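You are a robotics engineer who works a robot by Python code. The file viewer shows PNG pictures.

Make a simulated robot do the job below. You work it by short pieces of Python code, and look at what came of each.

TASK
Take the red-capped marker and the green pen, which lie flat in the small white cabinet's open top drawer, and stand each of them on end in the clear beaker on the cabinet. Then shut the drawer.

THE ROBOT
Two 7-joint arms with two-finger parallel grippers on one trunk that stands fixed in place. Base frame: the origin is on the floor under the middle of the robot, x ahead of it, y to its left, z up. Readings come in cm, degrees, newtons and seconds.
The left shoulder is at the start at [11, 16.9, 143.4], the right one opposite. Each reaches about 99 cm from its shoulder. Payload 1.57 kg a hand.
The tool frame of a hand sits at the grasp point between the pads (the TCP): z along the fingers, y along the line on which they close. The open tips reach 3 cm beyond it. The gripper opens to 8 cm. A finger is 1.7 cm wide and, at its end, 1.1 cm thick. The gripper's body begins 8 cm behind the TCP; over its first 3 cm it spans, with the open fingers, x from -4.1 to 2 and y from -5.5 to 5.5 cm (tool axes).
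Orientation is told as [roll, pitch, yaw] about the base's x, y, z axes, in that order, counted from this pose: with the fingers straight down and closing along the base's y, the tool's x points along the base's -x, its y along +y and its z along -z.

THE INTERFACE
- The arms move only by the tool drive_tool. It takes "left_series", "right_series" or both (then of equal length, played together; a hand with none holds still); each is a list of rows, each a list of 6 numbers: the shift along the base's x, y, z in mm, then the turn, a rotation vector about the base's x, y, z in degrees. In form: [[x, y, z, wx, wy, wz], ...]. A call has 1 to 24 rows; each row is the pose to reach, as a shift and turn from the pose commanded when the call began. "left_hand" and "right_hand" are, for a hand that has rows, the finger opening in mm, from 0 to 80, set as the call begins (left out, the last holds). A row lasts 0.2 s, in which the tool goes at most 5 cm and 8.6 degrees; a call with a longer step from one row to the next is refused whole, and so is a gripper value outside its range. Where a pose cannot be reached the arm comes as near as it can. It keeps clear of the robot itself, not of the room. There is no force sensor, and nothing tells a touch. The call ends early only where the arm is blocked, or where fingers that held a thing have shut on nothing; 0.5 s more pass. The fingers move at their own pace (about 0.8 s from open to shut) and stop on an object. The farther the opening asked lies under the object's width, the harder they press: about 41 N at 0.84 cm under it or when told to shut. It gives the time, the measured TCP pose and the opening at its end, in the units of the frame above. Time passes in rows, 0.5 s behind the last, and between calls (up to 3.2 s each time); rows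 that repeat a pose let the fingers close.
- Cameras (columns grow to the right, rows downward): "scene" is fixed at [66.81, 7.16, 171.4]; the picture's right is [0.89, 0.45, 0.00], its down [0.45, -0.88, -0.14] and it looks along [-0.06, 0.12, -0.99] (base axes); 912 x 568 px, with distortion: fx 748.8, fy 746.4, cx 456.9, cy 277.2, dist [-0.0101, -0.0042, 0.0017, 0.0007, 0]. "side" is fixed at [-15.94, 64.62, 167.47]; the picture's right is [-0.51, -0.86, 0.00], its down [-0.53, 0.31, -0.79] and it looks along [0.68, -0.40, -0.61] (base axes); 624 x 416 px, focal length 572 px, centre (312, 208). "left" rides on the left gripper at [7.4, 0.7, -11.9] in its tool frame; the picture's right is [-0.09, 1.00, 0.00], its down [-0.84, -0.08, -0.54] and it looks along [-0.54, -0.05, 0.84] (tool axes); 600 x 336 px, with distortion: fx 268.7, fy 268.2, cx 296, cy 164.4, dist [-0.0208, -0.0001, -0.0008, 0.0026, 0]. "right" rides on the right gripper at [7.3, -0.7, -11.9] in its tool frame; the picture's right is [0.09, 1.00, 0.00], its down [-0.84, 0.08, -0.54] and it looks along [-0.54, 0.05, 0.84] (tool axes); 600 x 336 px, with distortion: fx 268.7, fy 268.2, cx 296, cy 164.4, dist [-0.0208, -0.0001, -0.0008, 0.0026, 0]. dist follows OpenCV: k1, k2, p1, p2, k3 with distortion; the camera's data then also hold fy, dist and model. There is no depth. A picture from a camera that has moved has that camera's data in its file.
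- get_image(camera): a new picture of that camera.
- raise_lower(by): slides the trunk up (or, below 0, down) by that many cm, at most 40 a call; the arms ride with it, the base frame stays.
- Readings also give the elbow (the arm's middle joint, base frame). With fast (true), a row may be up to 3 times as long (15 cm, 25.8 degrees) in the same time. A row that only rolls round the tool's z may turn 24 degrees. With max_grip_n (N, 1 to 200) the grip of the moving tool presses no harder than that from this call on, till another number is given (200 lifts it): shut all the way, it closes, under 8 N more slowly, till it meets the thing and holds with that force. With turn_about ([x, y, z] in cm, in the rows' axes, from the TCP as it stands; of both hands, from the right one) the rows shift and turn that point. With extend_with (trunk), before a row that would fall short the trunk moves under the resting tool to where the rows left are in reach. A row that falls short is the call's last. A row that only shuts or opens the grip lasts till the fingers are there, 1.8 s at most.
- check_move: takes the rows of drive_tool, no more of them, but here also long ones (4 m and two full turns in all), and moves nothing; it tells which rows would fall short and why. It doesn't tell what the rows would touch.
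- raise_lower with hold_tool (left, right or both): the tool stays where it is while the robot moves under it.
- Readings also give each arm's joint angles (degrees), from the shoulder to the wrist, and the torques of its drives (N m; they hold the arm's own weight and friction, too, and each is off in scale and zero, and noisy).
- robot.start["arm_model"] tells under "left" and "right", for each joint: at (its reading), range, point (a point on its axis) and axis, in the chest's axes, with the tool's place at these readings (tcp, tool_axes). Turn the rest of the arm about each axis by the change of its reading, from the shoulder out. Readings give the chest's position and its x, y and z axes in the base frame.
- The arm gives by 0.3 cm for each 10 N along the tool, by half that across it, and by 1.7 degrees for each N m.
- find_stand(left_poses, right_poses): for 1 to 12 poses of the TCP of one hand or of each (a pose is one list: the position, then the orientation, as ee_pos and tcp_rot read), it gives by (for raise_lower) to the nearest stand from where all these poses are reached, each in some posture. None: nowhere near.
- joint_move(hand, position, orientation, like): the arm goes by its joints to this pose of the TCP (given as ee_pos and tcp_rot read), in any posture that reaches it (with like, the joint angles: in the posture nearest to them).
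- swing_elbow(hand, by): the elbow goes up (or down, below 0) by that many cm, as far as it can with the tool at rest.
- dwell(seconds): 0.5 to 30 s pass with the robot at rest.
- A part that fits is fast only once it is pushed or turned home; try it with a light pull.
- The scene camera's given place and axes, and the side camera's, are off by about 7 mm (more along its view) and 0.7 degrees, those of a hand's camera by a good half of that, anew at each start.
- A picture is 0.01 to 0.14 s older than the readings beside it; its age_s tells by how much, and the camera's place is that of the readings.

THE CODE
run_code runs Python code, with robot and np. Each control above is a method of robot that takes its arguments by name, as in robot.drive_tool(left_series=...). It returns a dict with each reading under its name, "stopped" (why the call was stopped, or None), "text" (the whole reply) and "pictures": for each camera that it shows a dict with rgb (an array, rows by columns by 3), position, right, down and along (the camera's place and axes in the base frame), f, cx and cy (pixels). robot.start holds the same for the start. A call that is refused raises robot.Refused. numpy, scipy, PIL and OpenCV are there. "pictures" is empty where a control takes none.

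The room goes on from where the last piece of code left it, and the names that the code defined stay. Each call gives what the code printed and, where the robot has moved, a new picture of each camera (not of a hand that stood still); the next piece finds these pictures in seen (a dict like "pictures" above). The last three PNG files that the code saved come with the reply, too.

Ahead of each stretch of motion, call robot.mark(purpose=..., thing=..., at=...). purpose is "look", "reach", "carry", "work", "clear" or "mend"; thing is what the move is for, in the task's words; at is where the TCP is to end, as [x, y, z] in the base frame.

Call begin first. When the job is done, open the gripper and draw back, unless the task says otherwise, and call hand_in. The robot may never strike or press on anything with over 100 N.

Request:
begin()

```text
The code runs in /workdir/runs/start0.
time: 0.0
left_ee_pos: [62.91, 39.02, 106.74]
left_tcp_rot: [0.0, 0.1, 0.0]
left_gripper_width: 8.01
left_joint angles: [-17.8, 27.7, 28.4, 8.2, 6.7, -39.6, -35.5]
left_joint torques: [0.17, 12.02, 0.84, 3.53, -0.02, -0.03, 0.02]
left_elbow: [46.95, 27.78, 128.24]
right_ee_pos: [71.64, -12.27, 114.23]
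right_tcp_rot: [-0.1, 0.1, 0.1]
right_gripper_width: 8.01
right_joint angles: [13.6, 35.5, -11.7, 1.3, 6.9, -36.7, 11.2]
right_joint torques: [-0.29, 15.17, 0.79, 3.16, 0.01, -0.17, 0.04]
right_elbow: [52.11, -16.29, 138.18]
trunk travel left (down, up): [-74.8, 14.2]
chest position: [0.5, 0.03, 134.8]
chest axes: [[1.0, 0.0002, -0.0036], [-0.0002, 1.0, -0.0004], [0.0036, 0.0004, 1.0]]
at 0 s; pictures: scene, right, left, side
```

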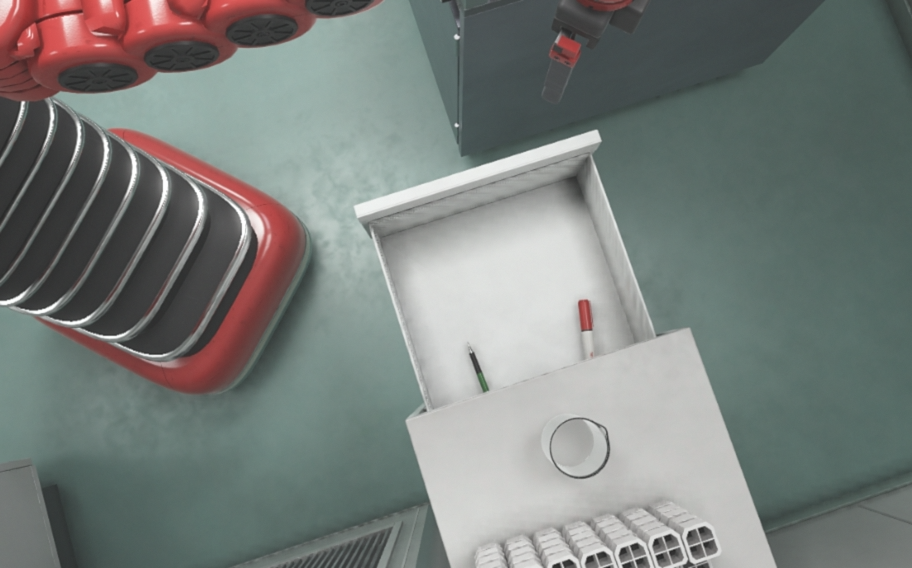

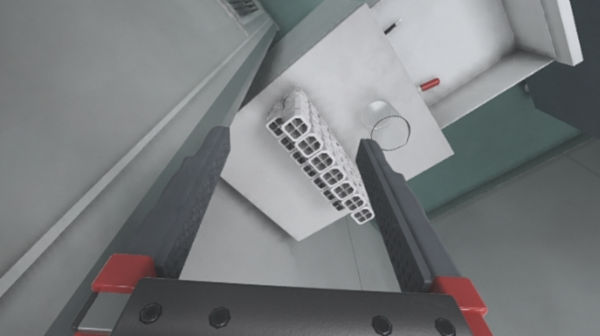

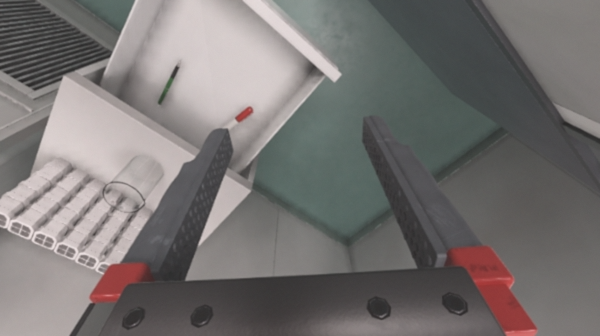

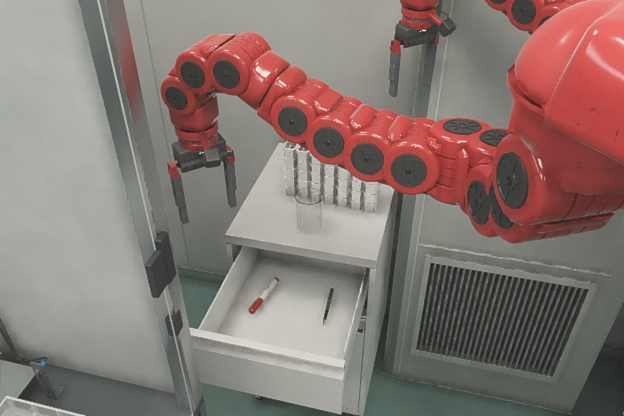

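```python
import numpy as np, cv2, json
from PIL import Image
S=robot.start
print(S.keys())
print(S['text'] if 'text' in S else '')
for k,p in S['pictures'].items():
    print(k,{a:(b if a!='rgb' else b.shape) for a,b in p.items()})
print(json.dumps(S['arm_model'],default=str))
def crop(p,box,s,name):
    im=Image.fromarray(p['rgb']).crop(box); im=im.resize((im.width*s,im.height*s),Image.BICUBIC); im.save(name)
P0=S['pictures']
crop(P0['scene'],(340,110,780,568),3,'a.png')
crop(P0['side'],(170,120,420,416),4,'b.png')
crop(P0['left'],(0,0,360,290),4,'c.png')
```

```text
dict_keys(['stopped', 'text', 'time', 'left_ee_pos', 'left_tcp_rot', 'left_gripper_width', 'left_joint angles', 'left_joint torques', 'left_elbow', 'right_ee_pos', 'right_tcp_rot', 'right_gripper_width', 'right_joint angles', 'right_joint torques', 'right_elbow', 'trunk travel left (down, up)', 'chest position', 'chest axes', 'pictures', 'arm_model'])
time: 0.0
left_ee_pos: [62.91, 39.02, 106.74]
left_tcp_rot: [0.0, 0.1, 0.0]
left_gripper_width: 8.01
left_joint angles: [-17.8, 27.7, 28.4, 8.2, 6.7, -39.6, -35.5]
left_joint torques: [0.17, 12.02, 0.84, 3.53, -0.02, -0.03, 0.02]
left_elbow: [46.95, 27.78, 128.24]
right_ee_pos: [71.64, -12.27, 114.23]
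right_tcp_rot: [-0.1, 0.1, 0.1]
right_gripper_width: 8.01
right_joint angles: [13.6, 35.5, -11.7, 1.3, 6.9, -36.7, 11.2]
right_joint torques: [-0.29, 15.17, 0.79, 3.16, 0.01, -0.17, 0.04]
right_elbow: [52.11, -16.29, 138.18]
trunk travel left (down, up): [-74.8, 14.2]
chest position: [0.5, 0.03, 134.8]
chest axes: [[1.0, 0.0002, -0.0036], [-0.0002, 1.0, -0.0004], [0.0036, 0.0004, 1.0]]
scene {'position': array([ 66.81,   7.16, 171.4 ]), 'right': array([0.8922, 0.4517, 0.    ]), 'down': array([ 0.4476, -0.8839, -0.1354]), 'along': array([-0.0611,  0.1208, -0.9908]), 'f': 748.8, 'cx': 456.9, 'cy': 277.2, 'fy': 746.4, 'dist': array([-0.0101, -0.0042,  0.0017,  0.0007,  0.    ]), 'model': 'radial', 'age_s': 0.096, 'rgb': (568, 912, 3)}
right {'position': array([ 64.28, -13.07, 126.18]), 'right': array([-9.270e-02,  9.958e-01,  7.000e-04]), 'down': array([0.8375, 0.0775, 0.5411]), 'along': array([ 0.5387,  0.0507, -0.841 ]), 'f': 268.7, 'cx': 296.0, 'cy': 164.4, 'fy': 268.2, 'dist': array([-0.0208, -0.0001, -0.0008,  0.0026,  0.    ]), 'model': 'radial', 'age_s': 0.022, 'rgb': (336, 600, 3)}
left {'position': array([ 55.47,  39.73, 118.59]), 'right': array([ 9.060e-02,  9.959e-01, -6.000e-04]), 'down': array([ 0.8384, -0.0759,  0.5399]), 'along': array([ 0.5376, -0.0494, -0.8417]), 'f': 268.7, 'cx': 296.0, 'cy': 164.4, 'fy': 268.2, 'dist': array([-0.0208, -0.0001, -0.0008,  0.0026,  0.    ]), 'model': 'radial', 'age_s': 0.028, 'rgb': (336, 600, 3)}
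side {'position': array([-15.94,  64.62, 167.47]), 'right': array([-0.508 , -0.8614,  0.    ]), 'down': array([-0.5256,  0.31  , -0.7923]), 'along': array([ 0.6824, -0.4024, -0.6102]), 'f': 571.5, 'cx': 312.0, 'cy': 208.0, 'age_s': 0.086, 'rgb': (416, 624, 3)}
{"left": {"at": [-17.8, 27.69, 28.38, 8.2, 6.68, -39.56, -35.54], "range": [[-141.0, 141.0], [-24.0, 37.0], [-36.0, 36.0], [-17.0, 37.0], [-164.0, 164.0], [-39.0, 39.0], [-172.0, 172.0]], "point": [[10.48, 16.88, 8.6], [17.6, 14.62, -8.24], [28.68, 13.94, -9.51], [46.41, 27.76, -6.11], [50.51, 30.69, -3.32], [62.0, 38.89, -6.15], [62.04, 38.9, -12.15]], "axis": [[-0.0036, -0.0004, 1.0], [-0.917, -2.8564, -0.0044], [0.2228, -0.0746, 1.9861], [2.4931, -3.1028, -0.3962], [-0.7111, -0.5095, -0.4846], [1.7435, -2.4413, 0.0083], [-0.006, -0.0009, 1.0]], "slides": [false, false, false, false, false, false, false], "tcp": [62.13, 38.91, -27.65], "tool_axes": [[-1.0, 0.0001, -0.006], [0.0001, 1.0, 0.0009], [0.006, 0.0009, -1.0]]}, "right": {"at": [13.58, 35.51, -11.66, 1.3, 6.9, -36.73, 11.23], "range": [[-141.0, 141.0], [-24.0, 37.0], [-36.0, 36.0], [-17.0, 37.0], [-164.0, 164.0], [-39.0, 39.0], [-172.0, 172.0]], "point": [[10.48, -16.99, 8.59], [19.08, -19.05, -6.44], [29.96, -20.49, -3.16], [51.55, -16.34, 3.68], [56.84, -15.28, 5.7], [70.68, -12.52, 1.41], [70.71, -12.52, -4.59]], "axis": [[0.0036, 0.0004, -1.0], [-0.7045, -2.9161, -0.0037], [0.5602, -0.1329, -1.9153], [0.6116, -3.9271, 0.4514], [0.9184, 0.1833, 0.3505], [0.5869, -2.942, 0.0009], [0.0055, 0.0008, -1.0]], "slides": [false, false, false, false, false, false, false], "tcp": [70.79, -12.51, -20.09], "tool_axes": [[-1.0, -0.0009, -0.0055], [-0.0009, 1.0, 0.0008], [0.0055, 0.0008, -1.0]]}}
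at 0 s; pictures: a.png, b.png, c.png
```

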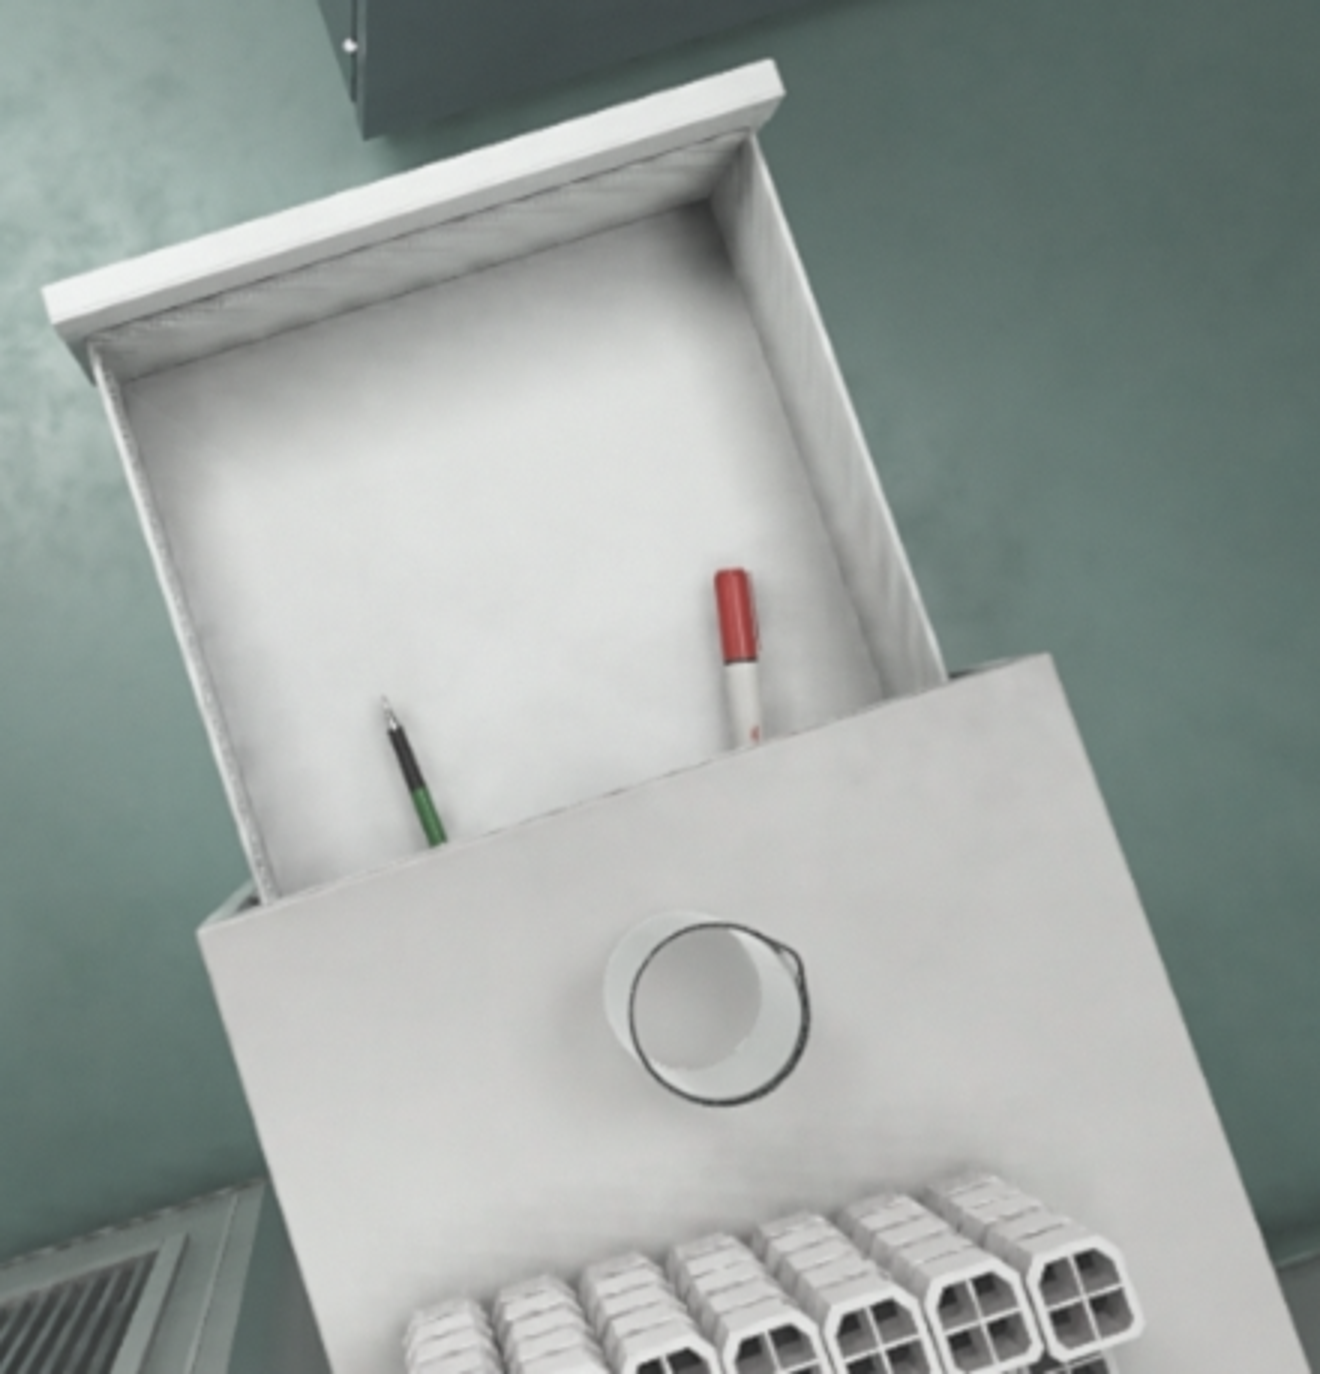

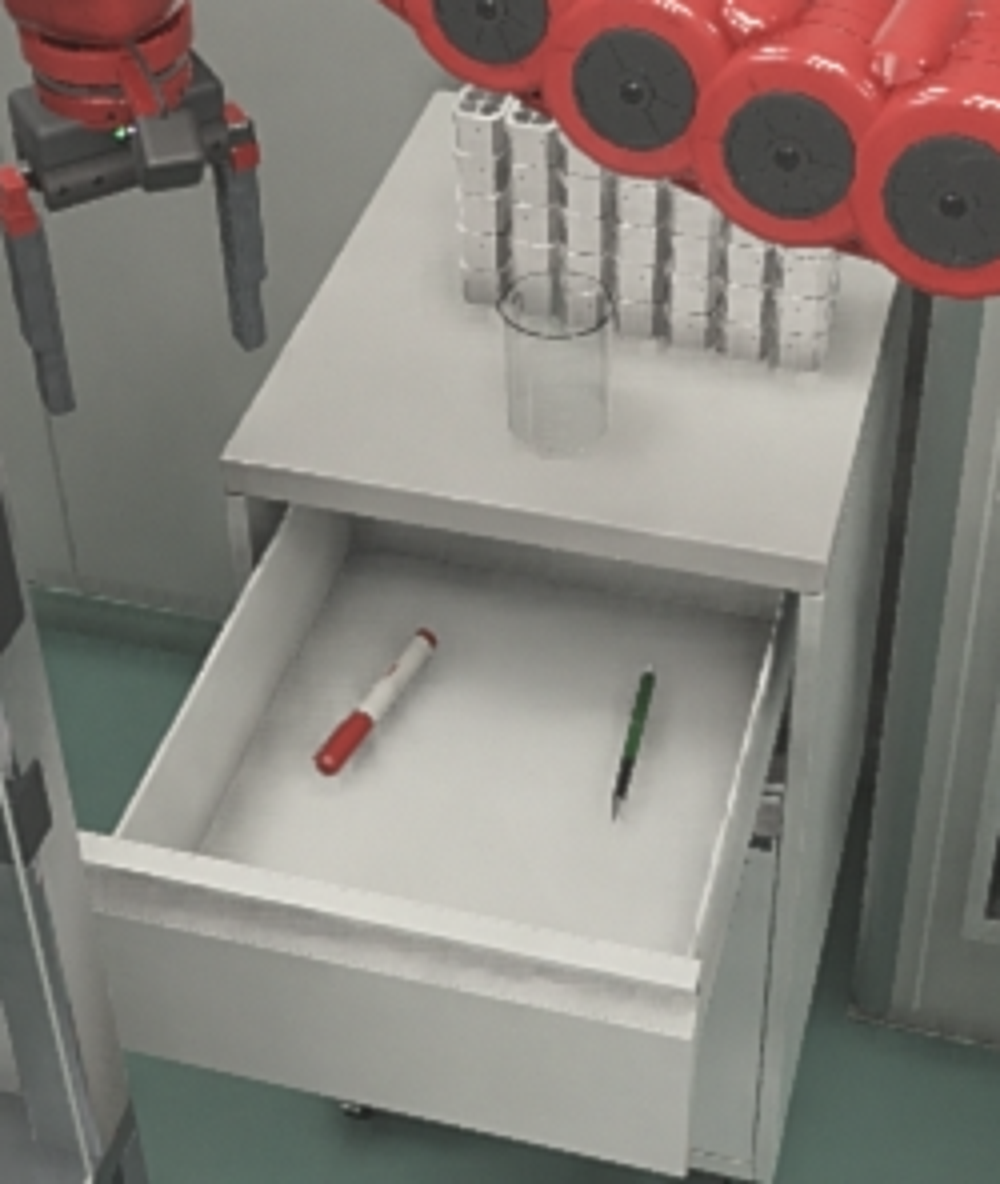

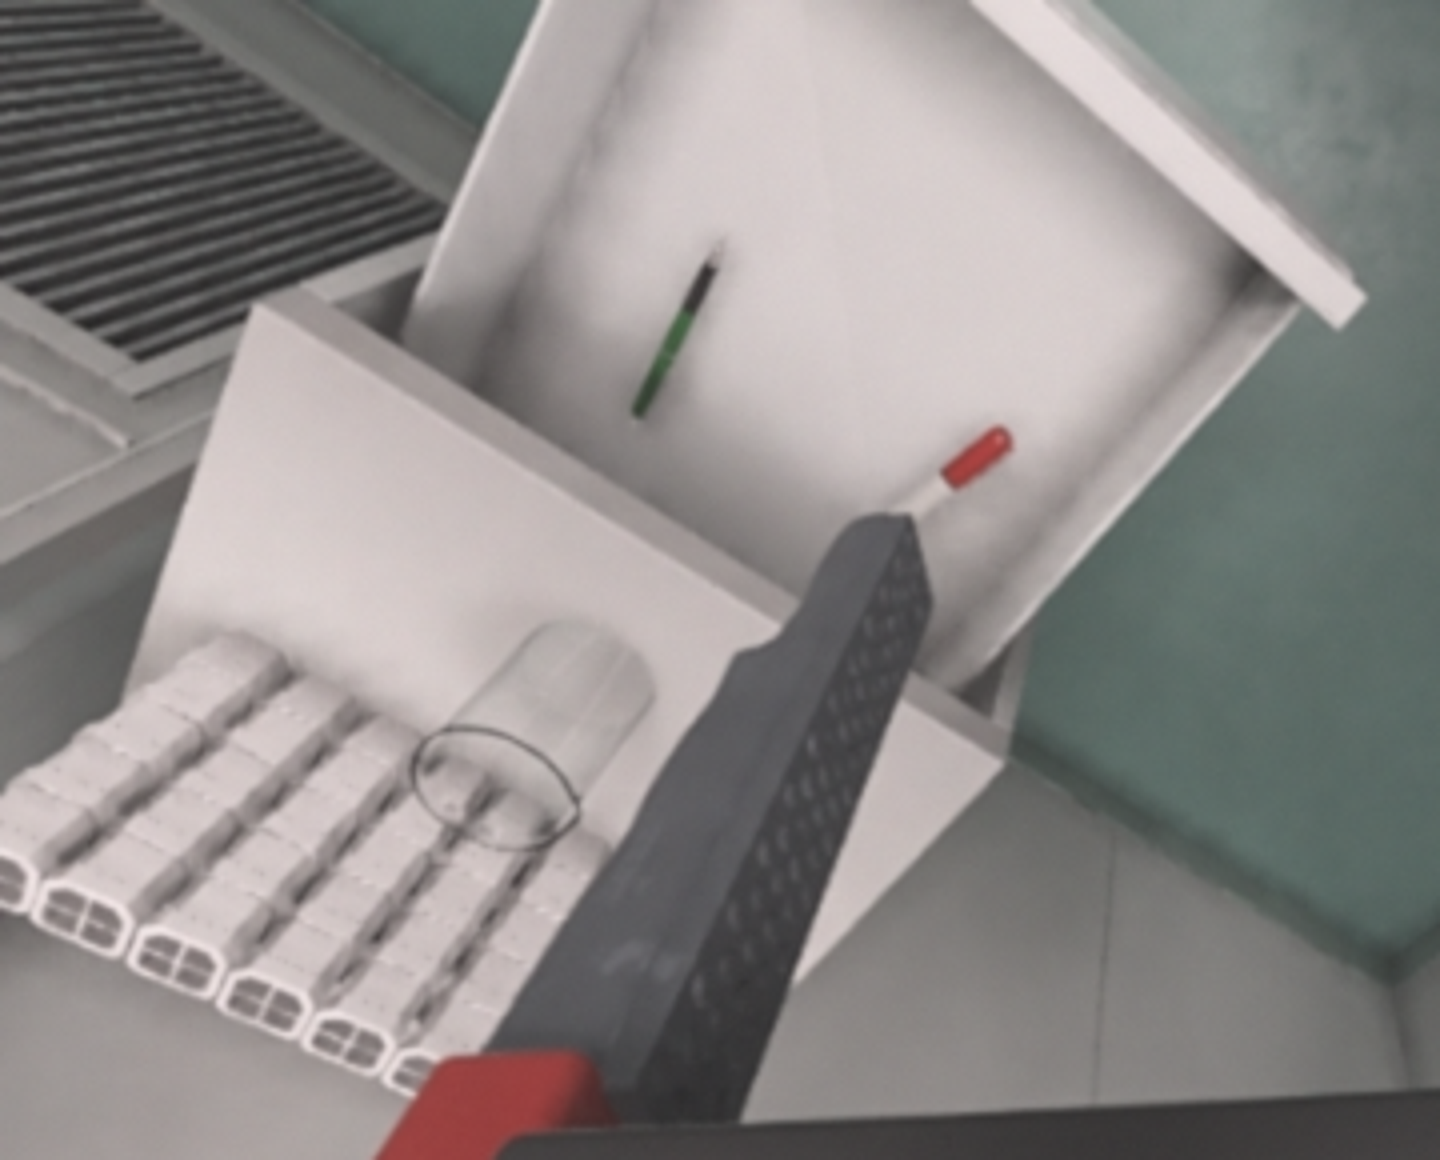

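```python
crop(P0['right'],(200,0,600,260),4,'a.png')
crop(P0['side'],(0,0,624,416),2,'b.png')
crop(P0['left'],(240,0,600,290),4,'c.png')
```

```text
at 0 s; pictures: a.png, b.png, c.png
```

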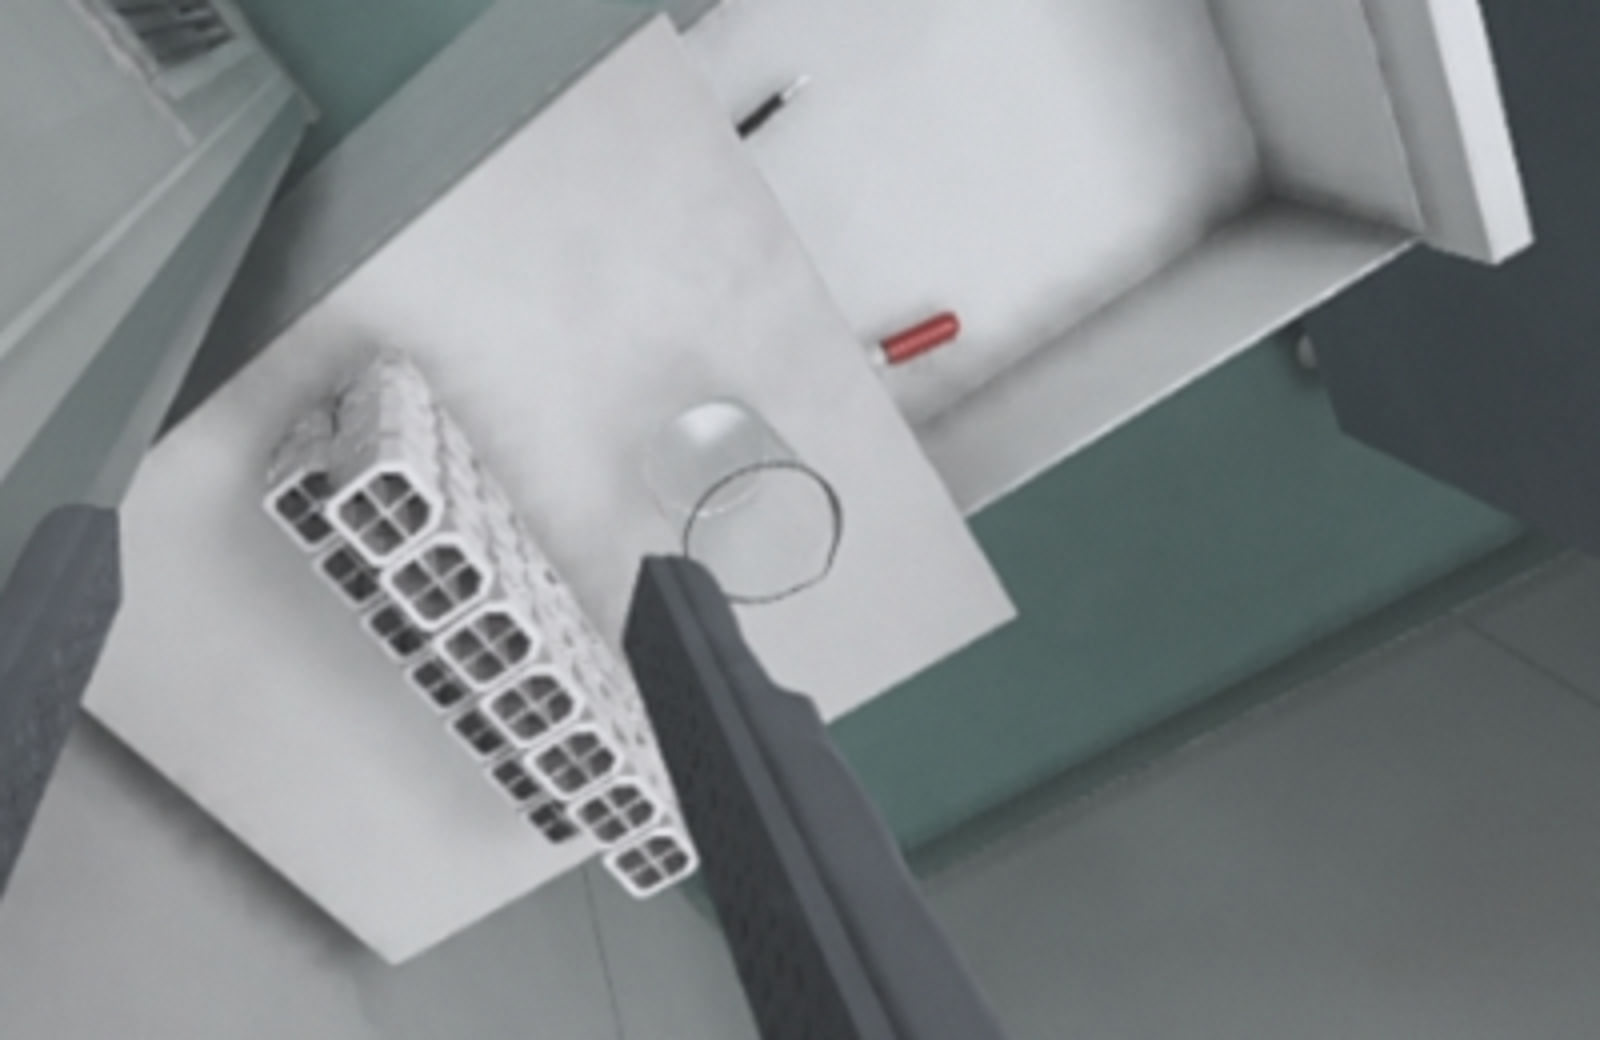

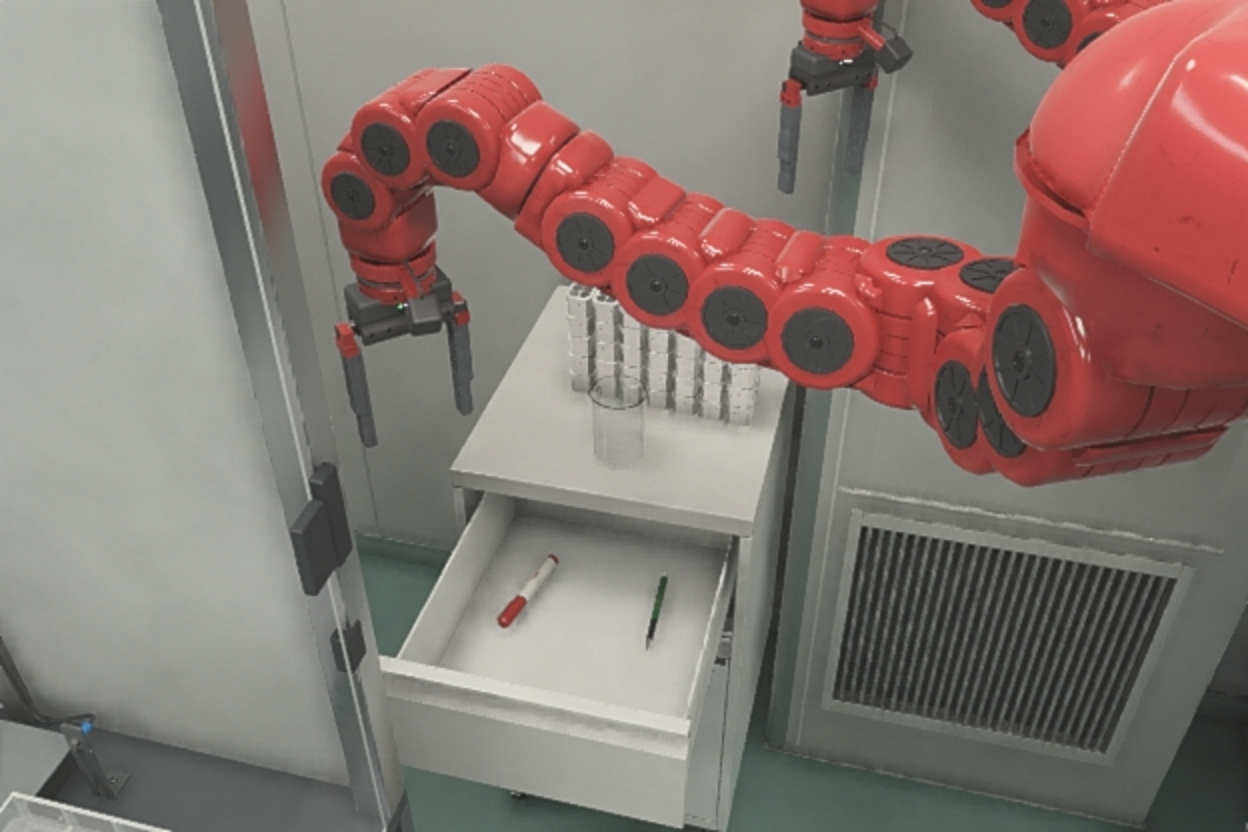

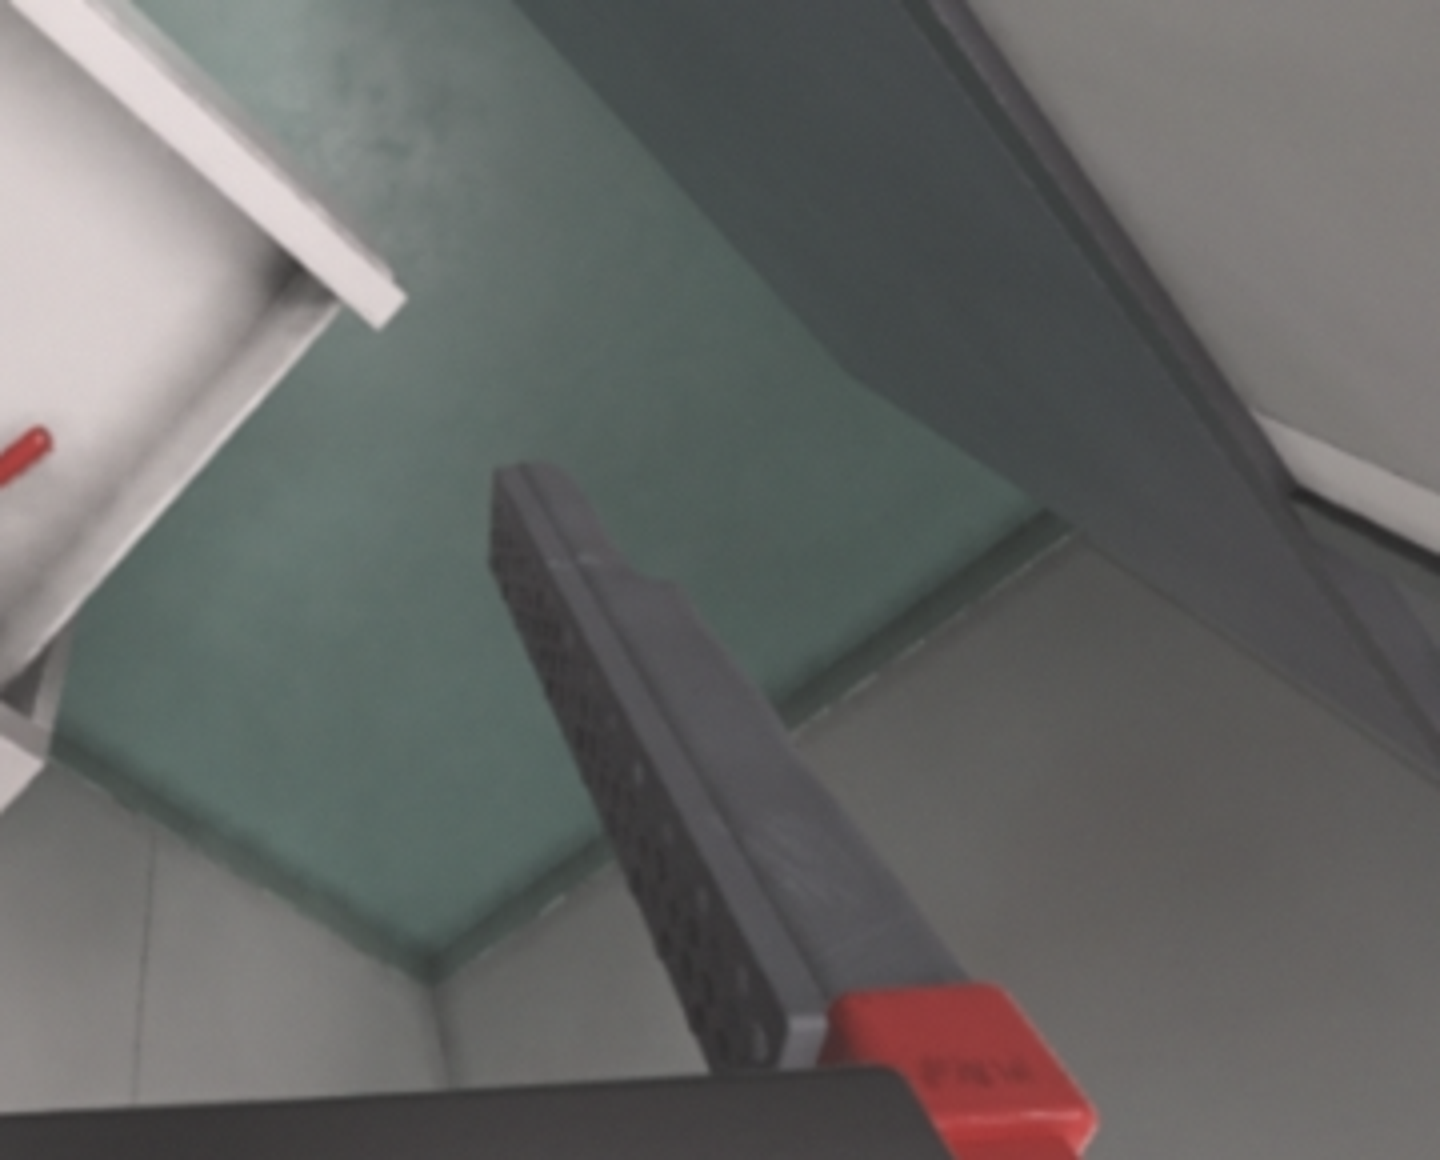

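```python
from scipy.optimize import least_squares
from scipy.spatial.transform import Rotation as Rot
def camR(p): 
    M=np.array([p['right'],p['down'],p['along']],float); u,_,v=np.linalg.svd(M); return u@v
def proj(p,X,d=np.zeros(6)):
    R=Rot.from_rotvec(np.radians(d[3:])).as_matrix()@camR(p)
    c=np.array(p['position'])+camR(p).T@d[:3]
    Y=(np.atleast_2d(X)-c)@R.T; x=Y[:,0]/Y[:,2]; y=Y[:,1]/Y[:,2]
    k=p.get('dist',np.zeros(5)); r2=x*x+y*y; g=1+k[0]*r2+k[1]*r2**2
    xd=x*g+2*k[2]*x*y+k[3]*(r2+2*x*x); yd=y*g+k[2]*(r2+2*y*y)+2*k[3]*x*y
    return np.c_[p['f']*xd+p['cx'],p.get('fy',p['f'])*yd+p['cy']].squeeze()
def ray(p,uv,d=np.zeros(6)):
    K=np.array([[p['f'],0,p['cx']],[0,p.get('fy',p['f']),p['cy']],[0,0,1]])
    n=cv2.undistortPoints(np.array([[uv]],float),K,np.array(p.get('dist',np.zeros(5)),float))[0,0]
    R=Rot.from_rotvec(np.radians(d[3:])).as_matrix()@camR(p)
    v=R.T@np.r_[n,1]; return np.array(p['position'])+camR(p).T@d[:3], v/np.linalg.norm(v)
def onz(p,uv,z,d=np.zeros(6)):
    c,v=ray(p,uv,d); return c+v*(z-c[2])/v[2]
def tri(rs):
    A=sum(np.eye(3)-np.outer(v,v) for c,v in rs); b=sum((np.eye(3)-np.outer(v,v))@c for c,v in rs)
    return np.linalg.solve(A,b)
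off={'scene':(340,110,3),'side':(170,120,4),'left':(0,0,4),'right':(200,0,4)}
raw={
'A':dict(scene=(198,931),side=(826,565),left=(258,305),right=(665,12)),
'B':dict(scene=(1050,654),side=(222,457),left=(1005,765),right=(1017,614)),
'C':dict(scene=(43,288),side=(699,990)),
'Ci':dict(scene=(52,323),side=(699,960)),
'D':dict(scene=(773,59),left=(1367,297),right=(1533,240)),
'Di':dict(scene=(784,93),left=(1340,330),right=(1497,264)),
'mcap':dict(scene=(731,570),side=(323,768),left=(1008,435),right=(958,322)),
'mmid':dict(scene=(740,660),side=(362,720),left=(948,480),right=(886,353)),
'ptip':dict(scene=(384,697),side=(614,820),left=(724,240),right=(808,77)),
'pbg':dict(scene=(420,790),side=(628,760),left=(688,312)),
'pb':dict(scene=(395,727),side=(620,795),left=(711,265),right=(780,97)),
'pend':dict(side=(648,673),left=(637,416)),
'rim':dict(scene=(719,1014),side=(555,304),left=(495,788),right=(762,532)),
'backB':dict(side=(437,92),right=(393,965)),
'flD':dict(scene=(712,200),right=(1265,190)),
'wallD':dict(scene=(752,131),right=(1422,238)),
}
obs={n:{c:np.array(off[c][:2])+np.array(v)/off[c][2]-(0 if c=='side' else 0.5) for c,v in o.items()} for n,o in raw.items()}
X0={n:tri([ray(P0[c],v) for c,v in o.items()]) for n,o in obs.items()}
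cams=['scene','side','left','right']; names=list(obs)
sg={'scene':[.5,.5,1,.5,.5,.5],'side':[.5,.5,1,.5,.5,.5],'left':[.3,.3,.5,.3,.3,.3],'right':[.3,.3,.5,.3,.3,.3]}
def res(x):
    D=x[:24].reshape(4,6); X=x[24:].reshape(-1,3); r=[]
    for i,c in enumerate(cams): r+=list(D[i]/sg[c])
    for j,n in enumerate(names):
        for c,v in obs[n].items(): r+=list((proj(P0[c],X[j],D[cams.index(c)])-v)/0.6)
    return np.array(r)
sol=least_squares(res,np.r_[np.zeros(24),np.concatenate([X0[n] for n in names])],loss='soft_l1')
DC=dict(zip(cams,sol.x[:24].reshape(4,6))); X=dict(zip(names,sol.x[24:].reshape(-1,3)))
np.set_printoptions(precision=2,suppress=True)
print(DC,np.sqrt(np.mean(sol.fun**2)))
for n in names: print(n,X0[n],X[n],{c:np.round(proj(P0[c],X[n],DC[c])-v,1).tolist() for c,v in obs[n].items()})
```

```text
{'scene': array([ 0.34, -0.05,  0.33,  0.47,  0.1 ,  0.11]), 'side': array([ 0.1 ,  0.09,  0.09,  0.09, -0.13, -0.05]), 'left': array([ 0.06,  0.24,  0.13,  0.22, -0.08, -0.05]), 'right': array([-0.06, -0.29, -0.49, -0.25, -0.16,  0.08])} 0.5028219551574519
A [63.74 -0.76 72.67] [63.76 -1.04 72.38] {'scene': [0.3, -0.2], 'side': [-0.0, -0.7], 'left': [0.1, -0.3], 'right': [-0.4, -0.2]}
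B [91.58 26.69 72.42] [91.52 26.56 72.37] {'scene': [-0.1, -0.1], 'side': [-0.2, 0.1], 'left': [-0.2, 0.1], 'right': [-0.1, 0.1]}
C [43.3  21.97 70.31] [43.61 21.44 69.14] {'scene': [-0.3, 0.2], 'side': [-0.8, -0.0]}
Ci [44.62 20.85 70.51] [44.87 20.22 69.36] {'scene': [0.3, -0.2], 'side': [0.8, 0.0]}
D [69.08 47.2  68.59] [69.01 46.8  69.09] {'scene': [-0.2, -0.1], 'left': [0.0, 0.2], 'right': [-0.1, -0.0]}
Di [70.36 45.88 68.79] [70.27 45.5  69.24] {'scene': [0.5, 0.0], 'left': [-0.2, -0.2], 'right': [0.1, -0.3]}
mcap [79.3  26.66 54.89] [79.29 26.47 54.67] {'scene': [0.1, -0.2], 'side': [0.1, 0.1], 'left': [-0.1, 0.2], 'right': [-0.1, 0.0]}
mmid [81.73 22.52 55.12] [81.74 22.37 54.88] {'scene': [-0.0, 0.2], 'side': [0.2, -0.3], 'left': [0.6, -0.3], 'right': [0.1, 0.1]}
ptip [66.19 12.56 54.78] [66.2  12.34 54.39] {'scene': [-0.1, 0.2], 'side': [-0.2, -0.1], 'left': [0.1, -0.1], 'right': [0.1, -0.1]}
pbg [69.32  9.63 55.97] [69.99  8.91 54.46] {'scene': [-0.2, 0.0], 'side': [-0.1, -0.0], 'left': [0.1, 0.1]}
pb [67.44 11.32 54.98] [67.44 11.15 54.63] {'scene': [-0.1, 0.5], 'side': [-0.2, 0.5], 'left': [-0.3, -0.0], 'right': [1.0, 0.2]}
pend [74.52  4.99 57.06] [75.82  3.64 54.66] {'side': [0.0, -0.0], 'left': [0.0, -0.0]}
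rim [83.54  6.31 82.05] [83.58  6.12 81.81] {'scene': [-0.0, -0.1], 'side': [0.8, 0.5], 'left': [0.1, 0.4], 'right': [-0.0, 0.2]}
backB [125.86  -6.79  71.81] [124.65  -6.74  72.09] {'side': [-0.1, -0.1], 'right': [-0.0, -0.2]}
flD [70.07 46.08 50.19] [69.78 44.56 52.43] {'scene': [-0.4, -0.2], 'right': [-0.1, 1.0]}
wallD [70.2  45.74 63.82] [69.84 44.56 65.15] {'scene': [0.3, 0.2], 'right': [0.1, -0.6]}
at 0 s; pictures: none, as the robot has not moved
```

```python
A=X['A'].copy(); U=X['B']-X['A']; U[2]=0; U/=np.linalg.norm(U); N=np.array([-U[1],U[0],0]); Z=np.array([0,0,1.])
def cab(P): P=np.array(P); return np.array([(P-A)@U,(P-A)@N,P[2]])
def w(u,n,z): return np.r_[A[:2],0]+u*U+n*N+z*Z
for n in names: print(n,cab(X[n]))
def px(c,v): return np.array(off[c][:2])+np.array(v)/off[c][2]-(0 if c=='side' else 0.5)
def T(**o): return tri([ray(P0[c],px(c,v),DC[c]) for c,v in o.items()])
print('rack top far',cab(T(scene=(1082,1293),side=(480,100),right=(652,860))))
print('rack top near',cab(T(left=(-5,880),right=(382,512))))
for v in [(470,303),(820,370)]: print('rack foot',cab(onz(P0['side'],px('side',v),72.4,DC['side'])))
mend=onz(P0['side'],px('side',(429,634)),54.8,DC['side']); print('marker end',mend,cab(mend))
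print('unit floor',[cab(onz(P0['scene'],v,0,DC['scene'])) for v in [(461,155),(760,66)]])
print('wall floor',[cab(onz(P0['scene'],v,0,DC['scene'])) for v in [(425,503),(240,563)]], [cab(onz(P0['side'],v,0,DC['side'])) for v in [(384,374),(560,410)]])
print('right hand',cab(S['right_ee_pos']),'elbow',cab(S['right_elbow']),'left',cab(S['left_ee_pos']),cab(S['left_elbow']))
for th in (30,40):
  for nm,poses in dict(marker=[[80,25,57,0,th,121]],marker2=[[80,25,57,0,-th,-59]],pen=[[67.5,11,57,0,th,138]],place=[[82,6,85,0,-(90-th),-10],[82,6,97,0,-(90-th),-10]],push=[list(w(19,35,64))+[0,-th,-45],list(w(19,2,64))+[0,-th,-45]]).items():
    print(th,nm,robot.find_stand(left_poses=poses)['text'],'|',robot.find_stand(right_poses=poses)['text'])
crop(P0['left'],(150,100,450,300),5,'a.png')
crop(P0['side'],(370,0,470,110),8,'b.png')
crop(P0['scene'],(520,0,670,120),7,'c.png')
```

```text
A [ 0.    0.   72.38]
B [39.15  0.   72.37]
C [ 1.56 30.14 69.14]
Ci [ 1.59 28.39 69.36]
D [37.46 30.22 69.09]
Di [37.44 28.42 69.24]
mcap [30.42  8.56 54.67]
mmid [29.25  3.93 54.88]
ptip [11.16  7.76 54.39]
pbg [11.44  2.66 54.46]
pb [11.2   6.05 54.63]
pend [11.86 -5.19 54.66]
rim [19.11 -8.9  81.81]
backB [ 39.17 -46.97  72.09]
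flD [36.42 28.1  52.43]
wallD [36.46 28.06 65.15]
rack top far [ 27.56 -21.38  88.06]
rack top near [  5.27 -20.02  87.89]
rack foot [ 28.41 -19.95  72.4 ]
rack foot [  3.48 -18.59  72.4 ]
marker end [86.62 14.81 54.8 ] [27.39 -4.88 54.8 ]
unit floor [array([24.64, 52.04,  0.  ]), array([99.63, 51.15,  0.  ])]
wall floor [array([ -7.47, -21.39,   0.  ]), array([-50.13, -21.21,   0.  ])] [array([ -4.13, -21.78,   0.  ]), array([-62.3 , -22.33,   0.  ])]
right hand [ -2.32 -13.52 114.23] elbow [-19.01  -2.61 138.18] left [ 27.64  29.01 106.74] [  8.4   32.29 128.24]
30 marker by: None | by: None
30 marker2 by: None | by: None
30 pen by: -30.0 | by: -60.0
30 place by: -20.0 | by: -30.0
30 push by: -40.0 | by: None
40 marker by: None | by: None
40 marker2 by: None | by: None
40 pen by: -30.0 | by: -60.0
40 place by: -20.0 | by: -30.0
40 push by: -40.0 | by: None
at 0 s; pictures: scene, side, a.png, b.png, c.png
```

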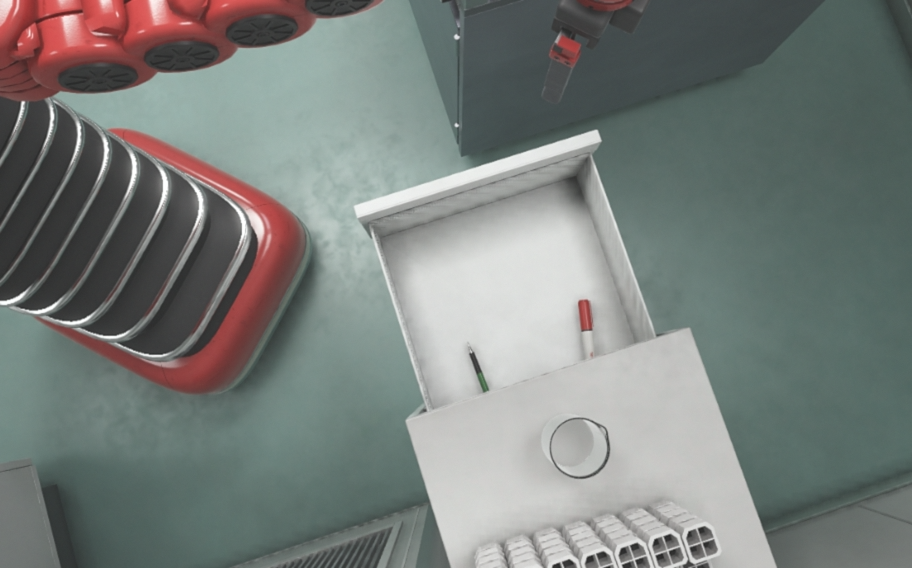

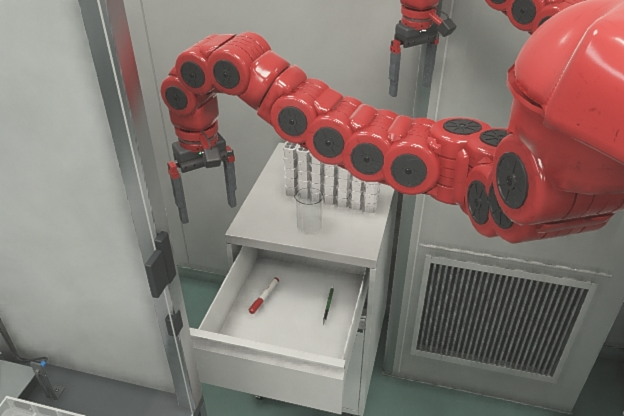

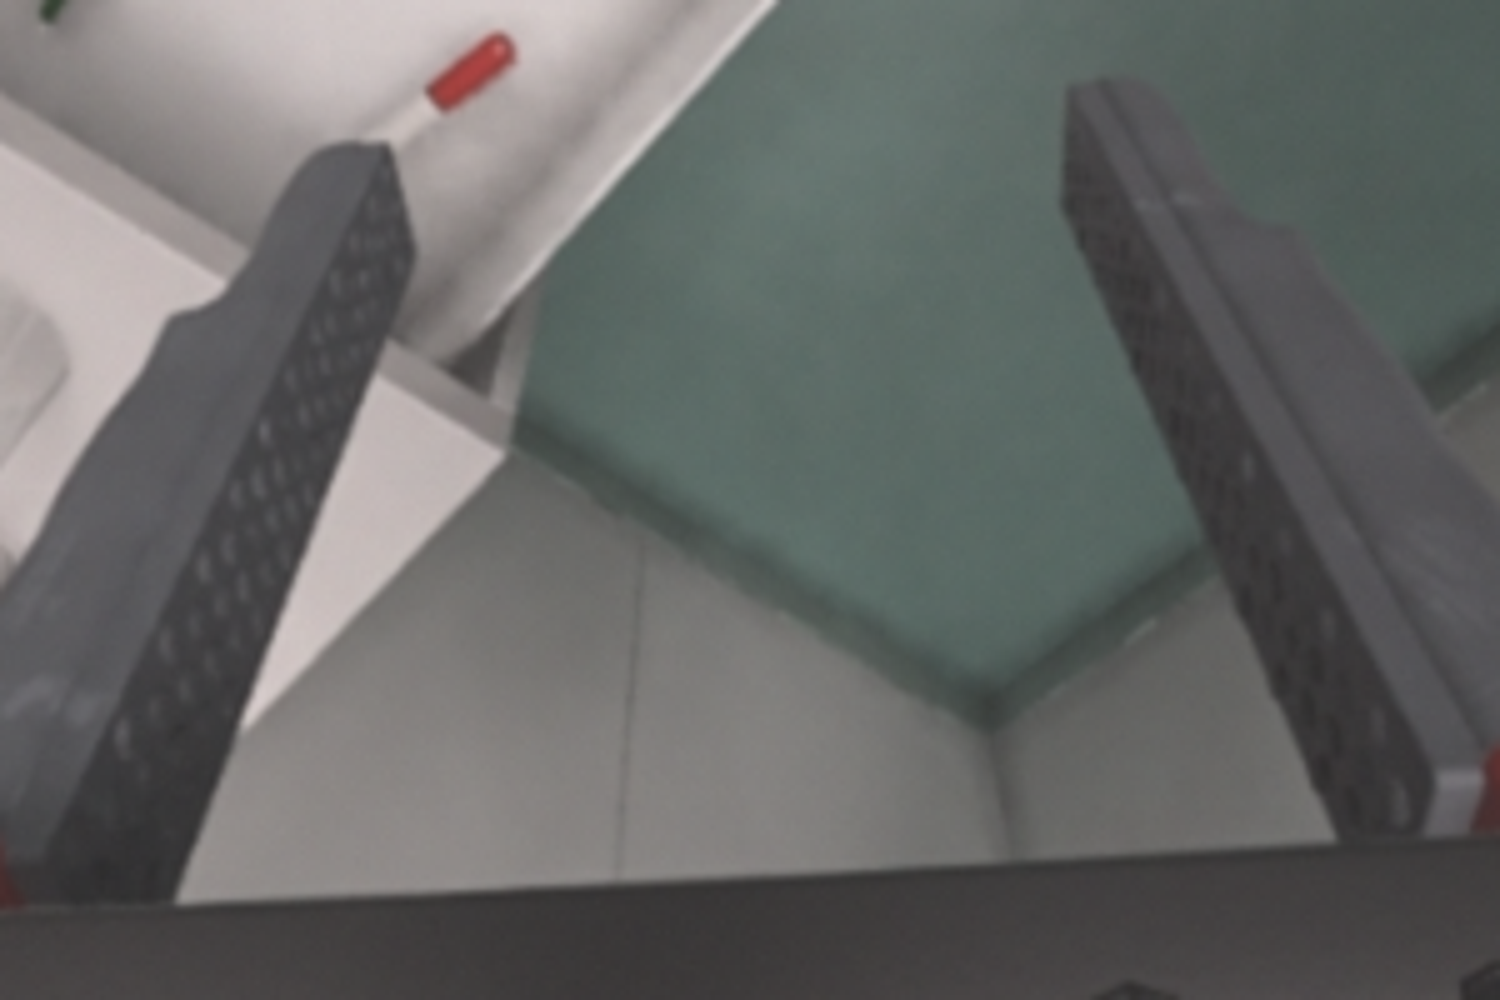

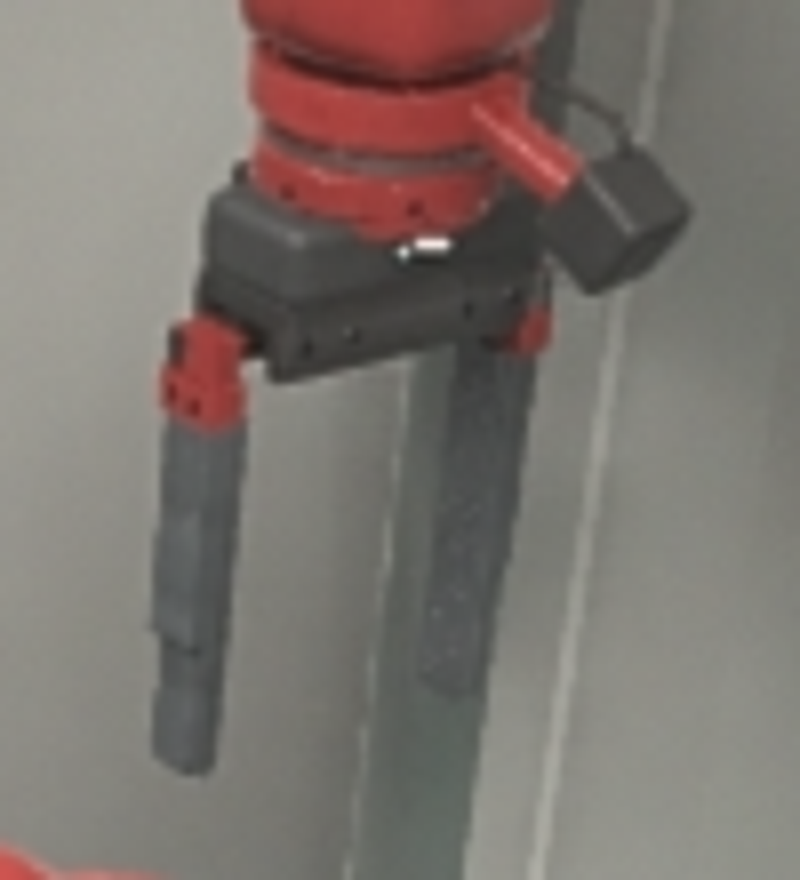

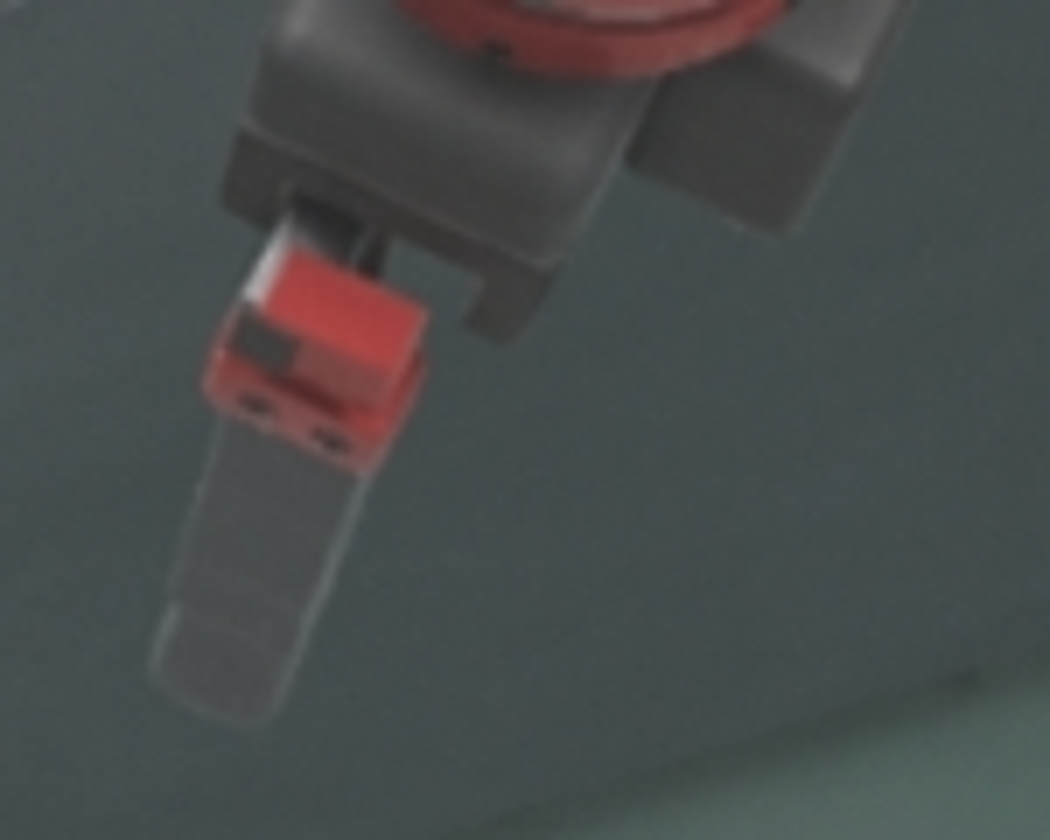

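```python
import time
R0=np.diag([-1.,1,-1])
def Rm(rpy): return Rot.from_euler('xyz',rpy,degrees=True).as_matrix()@R0
def rpy(R): return Rot.from_matrix(R@R0.T).as_euler('xyz',degrees=True)
def rv(ax,deg): ax=np.array(ax,float); return Rot.from_rotvec(np.radians(deg)*ax/np.linalg.norm(ax)).as_matrix()
dm=mend-X['mcap']; dm[2]=0; print(np.linalg.norm(dm)); dm/=np.linalg.norm(dm); azm=np.degrees(np.arctan2(dm[1],dm[0])); print(azm)
t=time.time()
for th in (20,30,40,50):
  for ph in (0,5,10,20):
    R=rv(dm,ph)@Rm([0,th,azm+180]); tip=X['mcap']+2.5*dm; P=tip-2.8*R[:,2]
    print(th,ph,P,rpy(R),R[:,2],robot.find_stand(left_poses=[list(P)+list(rpy(R))])['text'],round(time.time()-t,1))
# finger tip in tool frame
Rl=Rm(S['left_tcp_rot']); Pl=np.array(S['left_ee_pos'])
for v,y in [((388,143),-4),((416,255),-4),((1068,88),4),((1062,205),4),((178,900),-4),((1335,838),4),((1435,770),4)]:
    c,d=ray(P0['left'],np.array([150,100])+np.array(v)/5-0.5,DC['left']); c=Rl.T@(c-Pl); d=Rl.T@d
    print(v,c+d*(y-c[1])/d[1])
```

```text
13.771993208046936
-57.8497077320892
20 0 [80.12 25.16 57.31] [  0.    20.   122.15] [ 0.18 -0.29 -0.94] by: None 0.1
20 5 [79.92 25.04 57.3 ] [ -5.32  19.92 120.33] [ 0.25 -0.25 -0.94] by: None 0.2
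20 10 [79.73 24.92 57.27] [-10.63  19.68 118.53] [ 0.32 -0.2  -0.93] by: -50.0 0.3
20 20 [79.35 24.69 57.15] [-21.17  18.75 115.05] [ 0.45 -0.12 -0.88] by: -50.0 0.4
30 0 [79.88 25.54 57.1 ] [  0.    30.   122.15] [ 0.27 -0.42 -0.87] by: None 0.5
30 5 [79.7  25.43 57.09] [ -5.77  29.87 119.27] [ 0.33 -0.38 -0.86] by: None 0.6
30 10 [79.52 25.31 57.06] [-11.51  29.5  116.43] [ 0.39 -0.34 -0.85] by: -60.0 0.7
30 20 [79.18 25.1  56.95] [-22.8   28.02 110.98] [ 0.52 -0.27 -0.81] by: -50.0 0.8
40 0 [79.67 25.88 56.82] [  0.    40.   122.15] [ 0.34 -0.54 -0.77] by: None 0.9
40 5 [79.51 25.78 56.81] [ -6.52  39.82 117.97] [ 0.4  -0.51 -0.76] by: None 1.1
40 10 [79.35 25.68 56.79] [-12.96  39.27 113.86] [ 0.45 -0.47 -0.75] by: -60.0 1.2
40 20 [79.05 25.49 56.69] [-25.41  37.16 106.14] [ 0.56 -0.4  -0.72] by: -60.0 1.3
50 0 [79.48 26.17 56.47] [  0.    50.   122.15] [ 0.41 -0.65 -0.64] by: None 1.4
50 5 [79.35 26.09 56.47] [ -7.75  49.74 116.22] [ 0.46 -0.62 -0.64] by: -60.0 1.5
50 10 [79.22 26.   56.45] [-15.34  48.97 110.46] [ 0.5  -0.59 -0.63] by: -70.0 1.6
50 20 [78.96 25.84 56.37] [-29.52  46.04  99.97] [ 0.59 -0.53 -0.6 ] by: -60.0 1.7
(388, 143) [ 0.64 -4.    2.87]
(416, 255) [-0.93 -4.    2.86]
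(1068, 88) [0.82 4.   2.36]
(1062, 205) [-0.69  4.    2.38]
(178, 900) [-1.08 -4.   -6.11]
(1335, 838) [-0.77  4.   -6.34]
(1435, 770) [ 0.88  4.   -7.11]
at 0 s; pictures: scene, side
```

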